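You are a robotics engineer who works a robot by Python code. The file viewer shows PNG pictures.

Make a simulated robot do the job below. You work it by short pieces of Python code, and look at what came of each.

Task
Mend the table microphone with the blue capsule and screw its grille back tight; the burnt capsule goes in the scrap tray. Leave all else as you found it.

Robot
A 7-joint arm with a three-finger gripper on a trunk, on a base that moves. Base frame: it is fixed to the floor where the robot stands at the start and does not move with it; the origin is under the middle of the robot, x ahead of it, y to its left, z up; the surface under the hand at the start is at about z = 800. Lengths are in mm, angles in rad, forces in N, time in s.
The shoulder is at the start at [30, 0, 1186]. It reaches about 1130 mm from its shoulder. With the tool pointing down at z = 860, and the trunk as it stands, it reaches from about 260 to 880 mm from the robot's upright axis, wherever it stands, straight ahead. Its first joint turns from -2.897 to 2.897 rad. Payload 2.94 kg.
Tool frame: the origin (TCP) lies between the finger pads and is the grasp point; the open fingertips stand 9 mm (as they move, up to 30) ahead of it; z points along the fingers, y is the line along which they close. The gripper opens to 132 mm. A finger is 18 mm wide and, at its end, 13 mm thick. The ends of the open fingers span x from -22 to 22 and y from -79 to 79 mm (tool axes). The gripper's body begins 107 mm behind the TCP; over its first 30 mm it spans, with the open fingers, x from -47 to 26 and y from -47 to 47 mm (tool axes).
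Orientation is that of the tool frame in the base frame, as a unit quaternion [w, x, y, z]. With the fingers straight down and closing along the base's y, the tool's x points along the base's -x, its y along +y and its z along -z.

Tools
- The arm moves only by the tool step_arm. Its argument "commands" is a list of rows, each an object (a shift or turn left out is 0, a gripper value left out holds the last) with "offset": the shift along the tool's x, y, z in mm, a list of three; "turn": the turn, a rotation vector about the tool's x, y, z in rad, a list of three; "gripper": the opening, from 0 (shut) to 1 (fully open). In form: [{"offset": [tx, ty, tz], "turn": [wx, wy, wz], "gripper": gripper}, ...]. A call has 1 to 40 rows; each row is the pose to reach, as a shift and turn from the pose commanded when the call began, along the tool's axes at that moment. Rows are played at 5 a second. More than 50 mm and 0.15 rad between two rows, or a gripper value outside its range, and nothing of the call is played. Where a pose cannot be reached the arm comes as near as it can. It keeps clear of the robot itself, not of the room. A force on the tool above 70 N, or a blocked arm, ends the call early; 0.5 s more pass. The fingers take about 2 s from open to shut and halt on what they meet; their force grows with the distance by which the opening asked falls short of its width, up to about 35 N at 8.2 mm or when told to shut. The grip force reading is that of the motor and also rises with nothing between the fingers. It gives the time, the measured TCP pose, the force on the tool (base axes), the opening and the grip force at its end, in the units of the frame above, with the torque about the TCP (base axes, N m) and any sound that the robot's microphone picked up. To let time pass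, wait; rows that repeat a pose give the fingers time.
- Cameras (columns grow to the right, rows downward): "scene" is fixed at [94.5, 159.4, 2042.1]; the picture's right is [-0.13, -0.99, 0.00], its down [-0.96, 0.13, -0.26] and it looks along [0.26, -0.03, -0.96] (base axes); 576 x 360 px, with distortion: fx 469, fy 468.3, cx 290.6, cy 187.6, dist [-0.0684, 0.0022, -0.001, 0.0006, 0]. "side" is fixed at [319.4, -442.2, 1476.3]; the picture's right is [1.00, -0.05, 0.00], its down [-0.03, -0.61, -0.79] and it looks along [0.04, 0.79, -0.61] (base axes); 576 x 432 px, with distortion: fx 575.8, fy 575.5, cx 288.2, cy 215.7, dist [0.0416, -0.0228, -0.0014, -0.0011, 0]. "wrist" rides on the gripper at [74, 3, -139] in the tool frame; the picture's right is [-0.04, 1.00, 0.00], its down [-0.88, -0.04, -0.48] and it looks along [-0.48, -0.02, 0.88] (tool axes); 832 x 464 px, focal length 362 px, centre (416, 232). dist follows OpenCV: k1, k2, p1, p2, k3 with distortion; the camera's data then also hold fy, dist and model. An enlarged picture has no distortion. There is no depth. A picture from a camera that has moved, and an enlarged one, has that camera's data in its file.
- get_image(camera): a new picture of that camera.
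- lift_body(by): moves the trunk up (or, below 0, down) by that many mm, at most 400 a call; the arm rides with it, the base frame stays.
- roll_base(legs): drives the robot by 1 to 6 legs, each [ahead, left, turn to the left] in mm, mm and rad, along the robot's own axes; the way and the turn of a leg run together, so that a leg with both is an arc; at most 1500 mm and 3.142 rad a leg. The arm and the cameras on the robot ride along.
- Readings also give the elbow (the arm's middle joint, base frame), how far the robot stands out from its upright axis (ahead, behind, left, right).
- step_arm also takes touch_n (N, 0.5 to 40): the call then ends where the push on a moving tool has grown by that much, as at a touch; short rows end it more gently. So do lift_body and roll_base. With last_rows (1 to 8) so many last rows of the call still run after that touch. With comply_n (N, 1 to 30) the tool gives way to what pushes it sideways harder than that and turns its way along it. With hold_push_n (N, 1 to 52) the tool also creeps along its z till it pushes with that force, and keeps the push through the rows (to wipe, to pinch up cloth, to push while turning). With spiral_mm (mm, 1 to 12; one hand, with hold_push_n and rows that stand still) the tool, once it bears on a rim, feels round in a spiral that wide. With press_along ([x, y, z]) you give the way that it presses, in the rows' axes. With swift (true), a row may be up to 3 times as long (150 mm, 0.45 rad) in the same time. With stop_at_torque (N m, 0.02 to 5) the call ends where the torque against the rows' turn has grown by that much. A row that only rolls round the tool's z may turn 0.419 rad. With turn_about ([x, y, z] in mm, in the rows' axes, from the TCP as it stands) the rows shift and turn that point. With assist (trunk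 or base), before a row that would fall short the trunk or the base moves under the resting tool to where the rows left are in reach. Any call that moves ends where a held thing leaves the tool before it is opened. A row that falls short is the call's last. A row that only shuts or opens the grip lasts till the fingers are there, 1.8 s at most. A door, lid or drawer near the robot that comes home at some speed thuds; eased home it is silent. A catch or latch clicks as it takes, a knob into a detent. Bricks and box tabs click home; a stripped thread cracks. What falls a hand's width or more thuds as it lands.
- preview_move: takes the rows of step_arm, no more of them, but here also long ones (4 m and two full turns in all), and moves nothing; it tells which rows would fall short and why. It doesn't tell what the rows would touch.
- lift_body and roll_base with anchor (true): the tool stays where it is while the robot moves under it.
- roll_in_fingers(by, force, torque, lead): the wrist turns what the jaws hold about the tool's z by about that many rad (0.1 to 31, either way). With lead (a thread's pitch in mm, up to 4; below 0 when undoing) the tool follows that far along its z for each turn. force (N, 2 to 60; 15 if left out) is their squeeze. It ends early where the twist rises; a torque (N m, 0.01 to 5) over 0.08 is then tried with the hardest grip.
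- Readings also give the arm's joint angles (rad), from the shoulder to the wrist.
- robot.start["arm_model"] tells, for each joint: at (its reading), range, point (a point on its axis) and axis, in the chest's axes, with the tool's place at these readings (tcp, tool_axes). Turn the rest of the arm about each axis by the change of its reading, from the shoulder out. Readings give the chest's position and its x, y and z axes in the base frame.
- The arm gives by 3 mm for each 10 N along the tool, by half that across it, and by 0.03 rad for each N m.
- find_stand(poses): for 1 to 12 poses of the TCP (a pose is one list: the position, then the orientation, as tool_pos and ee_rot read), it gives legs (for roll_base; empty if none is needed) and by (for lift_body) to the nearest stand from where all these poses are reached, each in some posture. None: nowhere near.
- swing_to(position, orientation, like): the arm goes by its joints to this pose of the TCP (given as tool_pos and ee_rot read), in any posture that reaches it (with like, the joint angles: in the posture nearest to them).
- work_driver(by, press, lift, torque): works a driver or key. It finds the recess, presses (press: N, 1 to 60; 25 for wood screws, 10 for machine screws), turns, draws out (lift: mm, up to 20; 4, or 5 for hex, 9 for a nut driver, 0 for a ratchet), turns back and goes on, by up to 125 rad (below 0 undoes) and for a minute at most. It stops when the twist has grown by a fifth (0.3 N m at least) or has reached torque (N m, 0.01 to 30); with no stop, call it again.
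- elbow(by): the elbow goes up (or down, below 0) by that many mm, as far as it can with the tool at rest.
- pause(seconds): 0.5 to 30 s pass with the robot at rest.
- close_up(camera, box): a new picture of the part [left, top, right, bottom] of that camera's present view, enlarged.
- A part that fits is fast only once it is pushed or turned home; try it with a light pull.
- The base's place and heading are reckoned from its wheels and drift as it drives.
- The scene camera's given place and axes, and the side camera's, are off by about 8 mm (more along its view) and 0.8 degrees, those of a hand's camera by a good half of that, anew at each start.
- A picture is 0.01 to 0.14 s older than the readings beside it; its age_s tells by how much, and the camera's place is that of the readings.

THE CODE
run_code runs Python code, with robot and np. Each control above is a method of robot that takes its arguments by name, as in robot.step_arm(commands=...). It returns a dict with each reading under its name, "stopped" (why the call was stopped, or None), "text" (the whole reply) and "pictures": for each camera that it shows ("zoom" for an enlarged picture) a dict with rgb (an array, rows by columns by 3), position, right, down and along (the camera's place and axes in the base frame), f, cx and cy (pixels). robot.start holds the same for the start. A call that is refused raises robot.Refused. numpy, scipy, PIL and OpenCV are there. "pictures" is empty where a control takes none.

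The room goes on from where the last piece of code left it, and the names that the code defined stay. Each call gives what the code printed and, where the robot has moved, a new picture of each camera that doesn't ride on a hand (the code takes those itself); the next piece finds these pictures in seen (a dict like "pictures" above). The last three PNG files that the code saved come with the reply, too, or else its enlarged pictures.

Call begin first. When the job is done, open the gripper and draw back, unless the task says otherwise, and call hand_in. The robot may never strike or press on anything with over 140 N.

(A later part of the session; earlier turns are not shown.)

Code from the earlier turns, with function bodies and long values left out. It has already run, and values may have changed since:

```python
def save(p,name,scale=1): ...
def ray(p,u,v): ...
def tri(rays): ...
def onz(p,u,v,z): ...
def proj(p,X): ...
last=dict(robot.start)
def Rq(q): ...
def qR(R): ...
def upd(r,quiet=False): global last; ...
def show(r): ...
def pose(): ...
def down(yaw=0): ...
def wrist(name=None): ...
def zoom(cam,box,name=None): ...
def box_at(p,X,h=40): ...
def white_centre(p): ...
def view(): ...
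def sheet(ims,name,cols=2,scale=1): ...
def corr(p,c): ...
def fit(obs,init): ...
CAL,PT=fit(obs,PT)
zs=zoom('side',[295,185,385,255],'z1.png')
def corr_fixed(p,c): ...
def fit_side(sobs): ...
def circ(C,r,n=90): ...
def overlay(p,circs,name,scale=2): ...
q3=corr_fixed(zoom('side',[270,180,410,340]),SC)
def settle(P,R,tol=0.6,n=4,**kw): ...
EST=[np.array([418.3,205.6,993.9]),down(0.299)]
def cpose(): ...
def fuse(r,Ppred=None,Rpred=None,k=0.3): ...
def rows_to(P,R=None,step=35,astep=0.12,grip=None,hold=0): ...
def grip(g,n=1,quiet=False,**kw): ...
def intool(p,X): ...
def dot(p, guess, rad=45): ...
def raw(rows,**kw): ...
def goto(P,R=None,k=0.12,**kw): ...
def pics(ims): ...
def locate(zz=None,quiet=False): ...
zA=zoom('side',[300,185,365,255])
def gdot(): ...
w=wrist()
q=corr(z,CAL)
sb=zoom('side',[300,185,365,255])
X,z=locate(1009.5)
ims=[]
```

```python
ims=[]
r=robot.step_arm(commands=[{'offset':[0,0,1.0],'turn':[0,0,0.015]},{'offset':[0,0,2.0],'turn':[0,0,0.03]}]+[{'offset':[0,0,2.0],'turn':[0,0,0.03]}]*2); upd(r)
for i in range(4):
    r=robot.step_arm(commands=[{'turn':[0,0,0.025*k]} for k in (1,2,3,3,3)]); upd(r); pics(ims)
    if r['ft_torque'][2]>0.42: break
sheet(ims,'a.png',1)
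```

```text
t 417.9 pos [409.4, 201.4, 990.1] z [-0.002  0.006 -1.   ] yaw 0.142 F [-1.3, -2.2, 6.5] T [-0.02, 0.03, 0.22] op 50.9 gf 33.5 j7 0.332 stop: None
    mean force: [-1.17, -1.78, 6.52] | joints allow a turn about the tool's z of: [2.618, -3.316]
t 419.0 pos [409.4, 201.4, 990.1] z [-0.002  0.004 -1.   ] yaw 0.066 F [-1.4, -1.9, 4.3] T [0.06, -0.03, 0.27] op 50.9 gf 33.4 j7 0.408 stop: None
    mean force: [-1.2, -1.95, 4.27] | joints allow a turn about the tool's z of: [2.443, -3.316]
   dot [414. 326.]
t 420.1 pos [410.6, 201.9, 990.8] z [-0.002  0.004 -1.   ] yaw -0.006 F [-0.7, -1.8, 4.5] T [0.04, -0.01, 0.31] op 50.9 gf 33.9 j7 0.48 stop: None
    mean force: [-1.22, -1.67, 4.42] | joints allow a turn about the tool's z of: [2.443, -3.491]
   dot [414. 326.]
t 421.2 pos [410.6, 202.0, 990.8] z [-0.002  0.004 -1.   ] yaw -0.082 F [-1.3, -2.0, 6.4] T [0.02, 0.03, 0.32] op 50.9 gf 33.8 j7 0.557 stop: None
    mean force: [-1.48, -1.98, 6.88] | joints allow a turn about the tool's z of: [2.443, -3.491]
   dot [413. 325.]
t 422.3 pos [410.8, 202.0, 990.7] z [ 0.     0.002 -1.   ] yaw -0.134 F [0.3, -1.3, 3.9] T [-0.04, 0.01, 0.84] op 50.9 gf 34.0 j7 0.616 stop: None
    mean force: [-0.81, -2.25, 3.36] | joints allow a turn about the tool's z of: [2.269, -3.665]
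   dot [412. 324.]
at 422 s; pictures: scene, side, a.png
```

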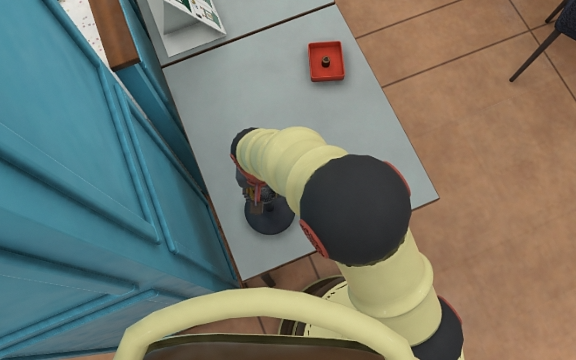

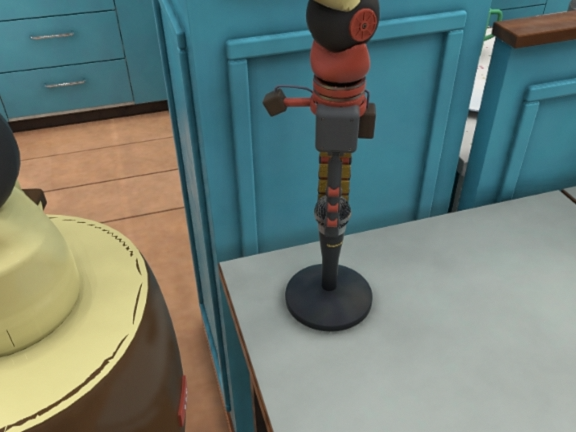

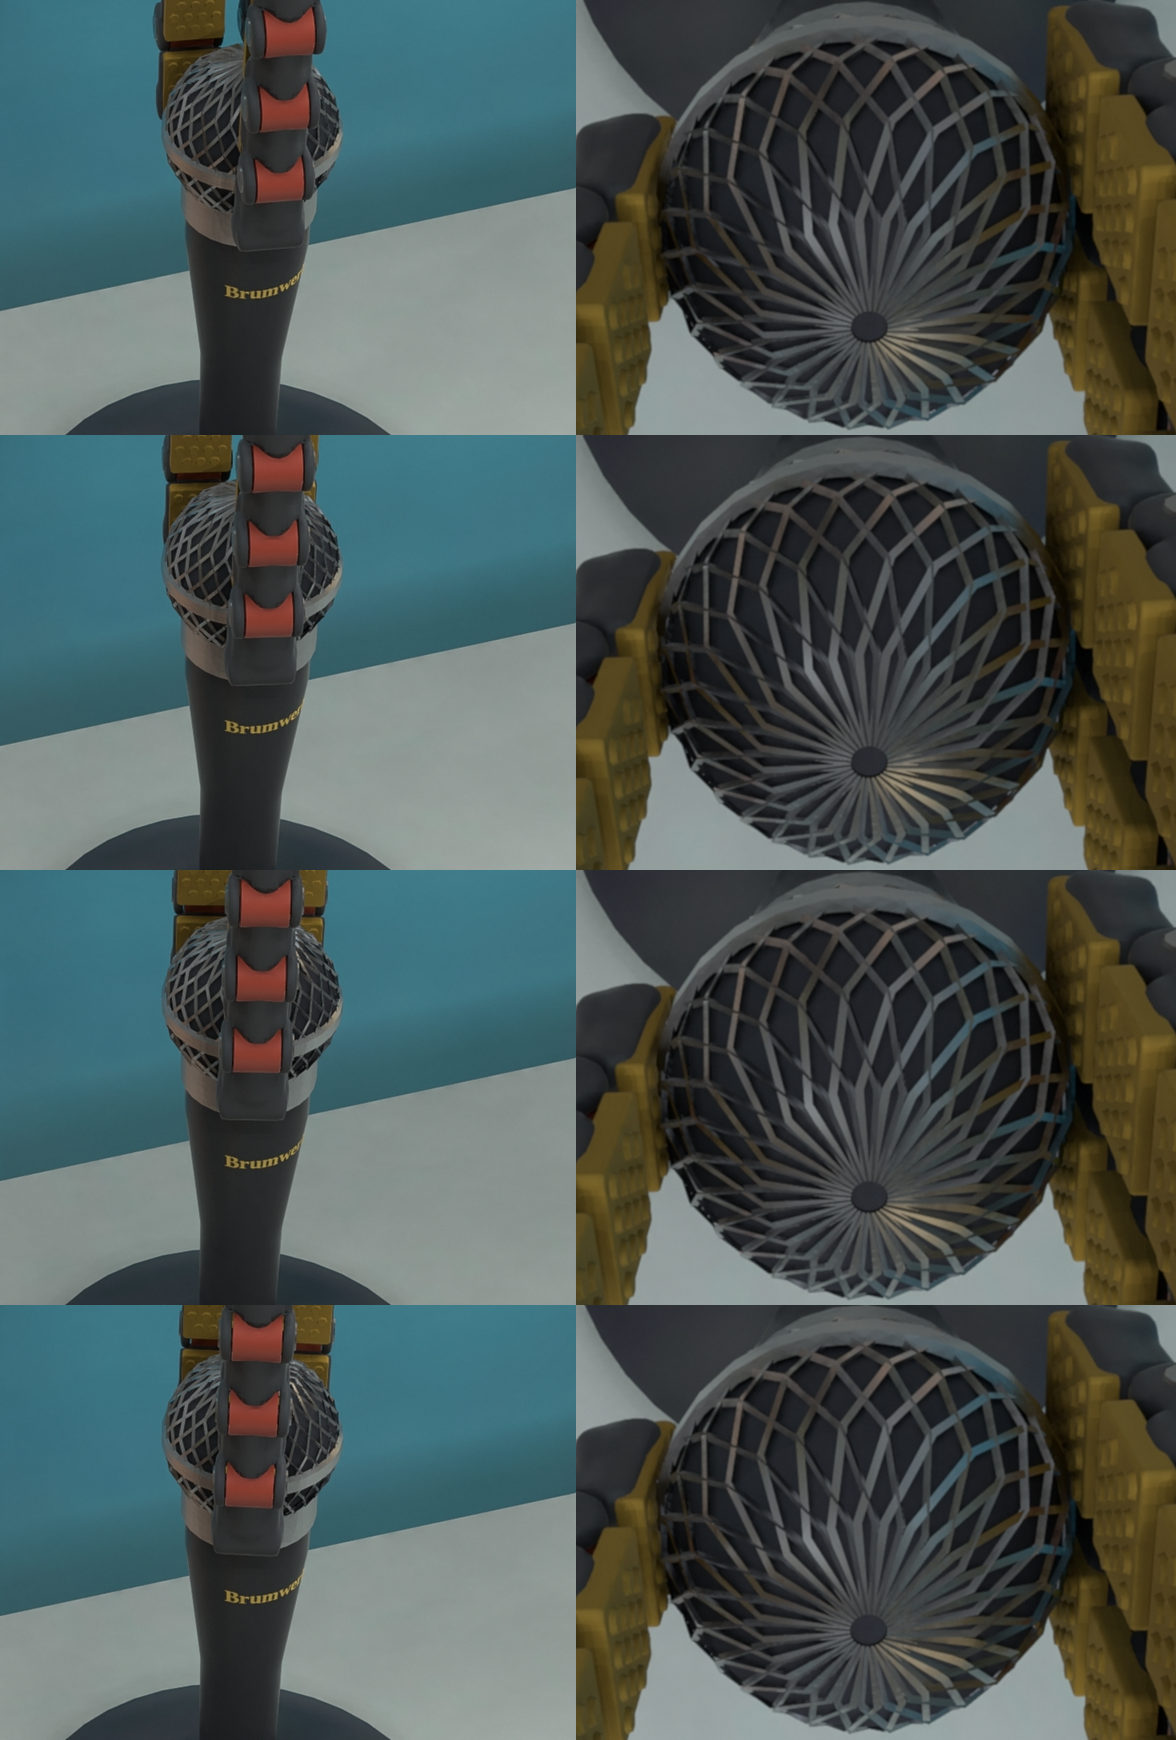

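```python
r=robot.step_arm(commands=[{'turn':[0,0,-0.008],'offset':[0,0,-0.8]}]*2); upd(r)
grip(0.40,2); grip(0.62,2)
EST[0]=np.array(last['tool_pos'],float); EST[1]=Rq(last['ee_rot'])
goto(EST[0]+[0,0,70],step=15,hold=0,quiet=True)
goto([480,20,1140],down(0),hold=1,grip=1.0)
grip(1.0,2)
zF=zoom('side',[295,185,385,255]); zF2=zoom('side',[270,180,410,340])
sheet([zs['rgb'],zF['rgb'],q3['rgb'],zF2['rgb']],'a.png')
wF=wrist('b.png'); zoom('wrist',box_at(wF,[837,-22,820],45),'c.png')
```

```text
t 422.8 pos [410.8, 202.0, 990.7] z [ 0.     0.002 -1.   ] yaw -0.134 F [0.0, -2.8, 1.7] T [-0.04, -0.01, 0.85] op 50.9 gf 34.3 j7 0.616 stop: None
    joints allow a turn about the tool's z of: [2.269, -3.665]
t 423.7 pos [410.7, 202.7, 989.6] z [-0.004  0.    -1.   ] yaw -0.160 F [-0.2, -0.1, 0.2] T [0.03, -0.02, 0.0] op 52.6 gf 0.1 j7 0.641 stop: None
    mean force: [0.21, -0.92, 1.29] | joints allow a turn about the tool's z of: [2.269, -3.665]
t 424.9 pos [410.5, 202.6, 990.1] z [-0.002  0.    -1.   ] yaw -0.162 F [0.3, 0.0, -0.5] T [-0.04, 0.0, -0.01] op 81.7 gf 0.1 j7 0.642 stop: None
    mean force: [-0.12, -0.01, -0.15] | joints allow a turn about the tool's z of: [2.269, -3.665]
t 428.7 pos [484.3, 19.0, 1138.8] z [-0.     0.002 -1.   ] yaw 0.004 F [0.4, -0.2, 0.3] T [-0.02, 0.03, -0.01] op 132.1 gf 0.0 j7 0.028 stop: None
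    joints allow a turn about the tool's z of: [2.967, -2.967]
t 429.1 pos [484.3, 19.1, 1138.8] z [ 0.002  0.002 -1.   ] yaw 0.004 F [-0.3, -0.2, 0.2] T [0.02, -0.01, 0.02] op 132.1 gf 0.0 j7 0.03 stop: None
    mean force: [-0.12, -0.3, -0.21] | joints allow a turn about the tool's z of: [2.967, -2.967]
at 429 s; pictures: scene, side, a.png, b.png, c.png
```

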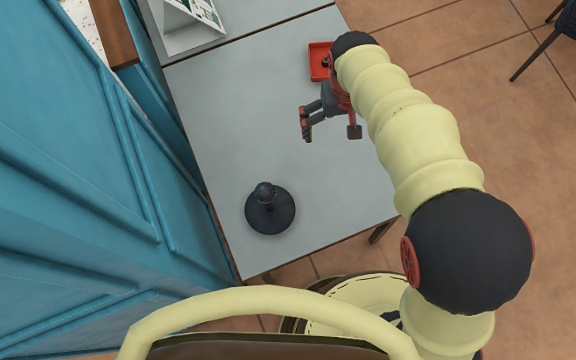

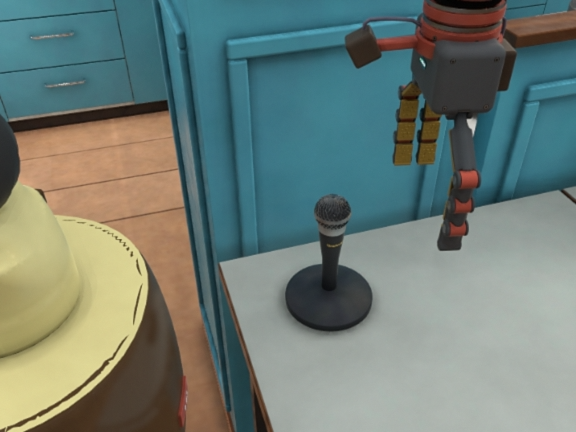

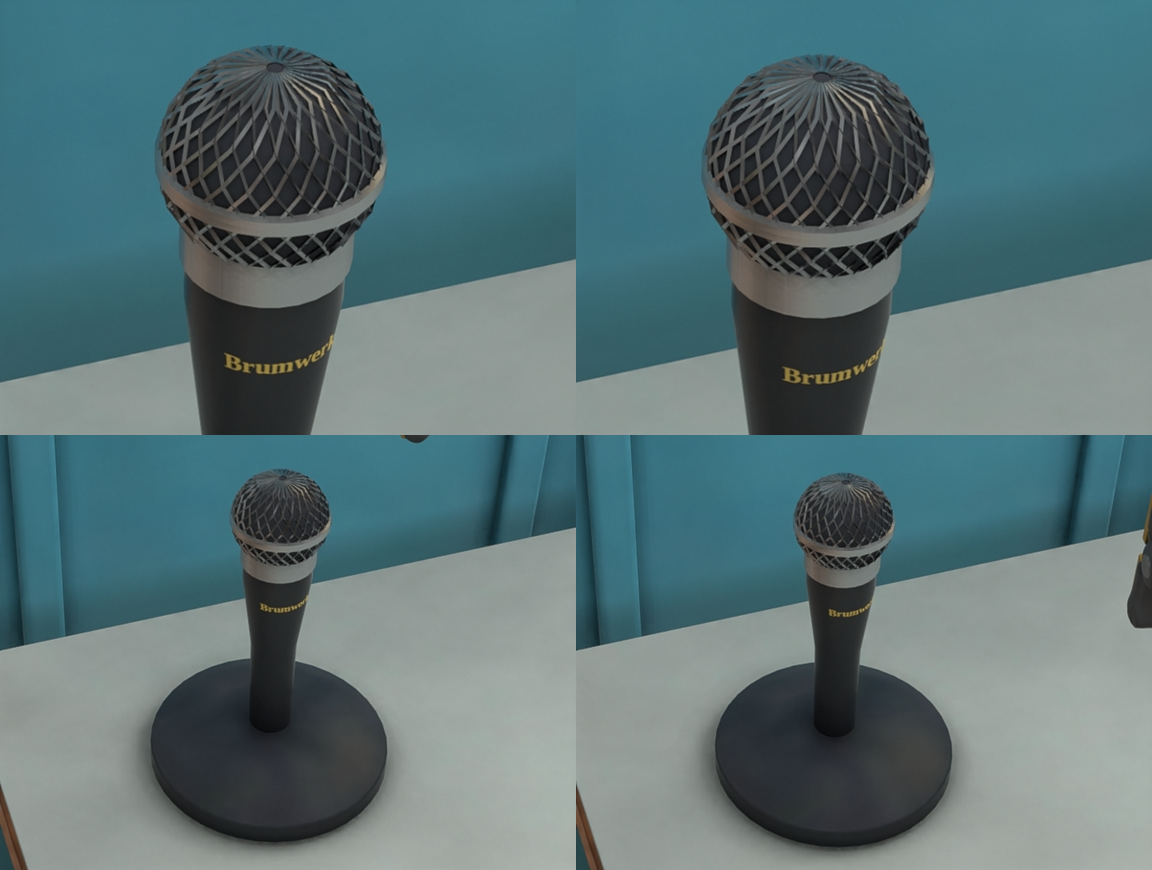

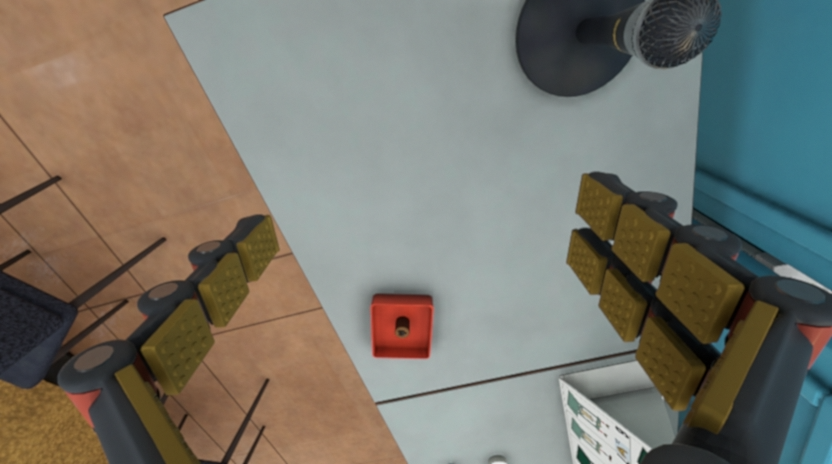

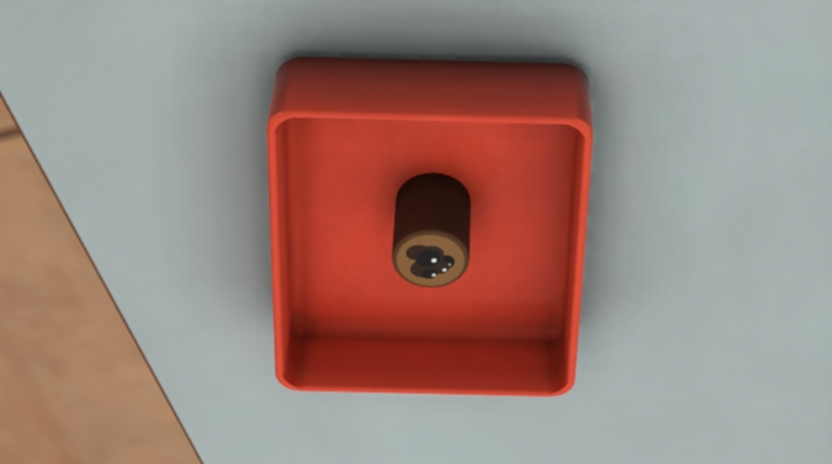

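Request:
hand_in()

```text
Handed in.
```

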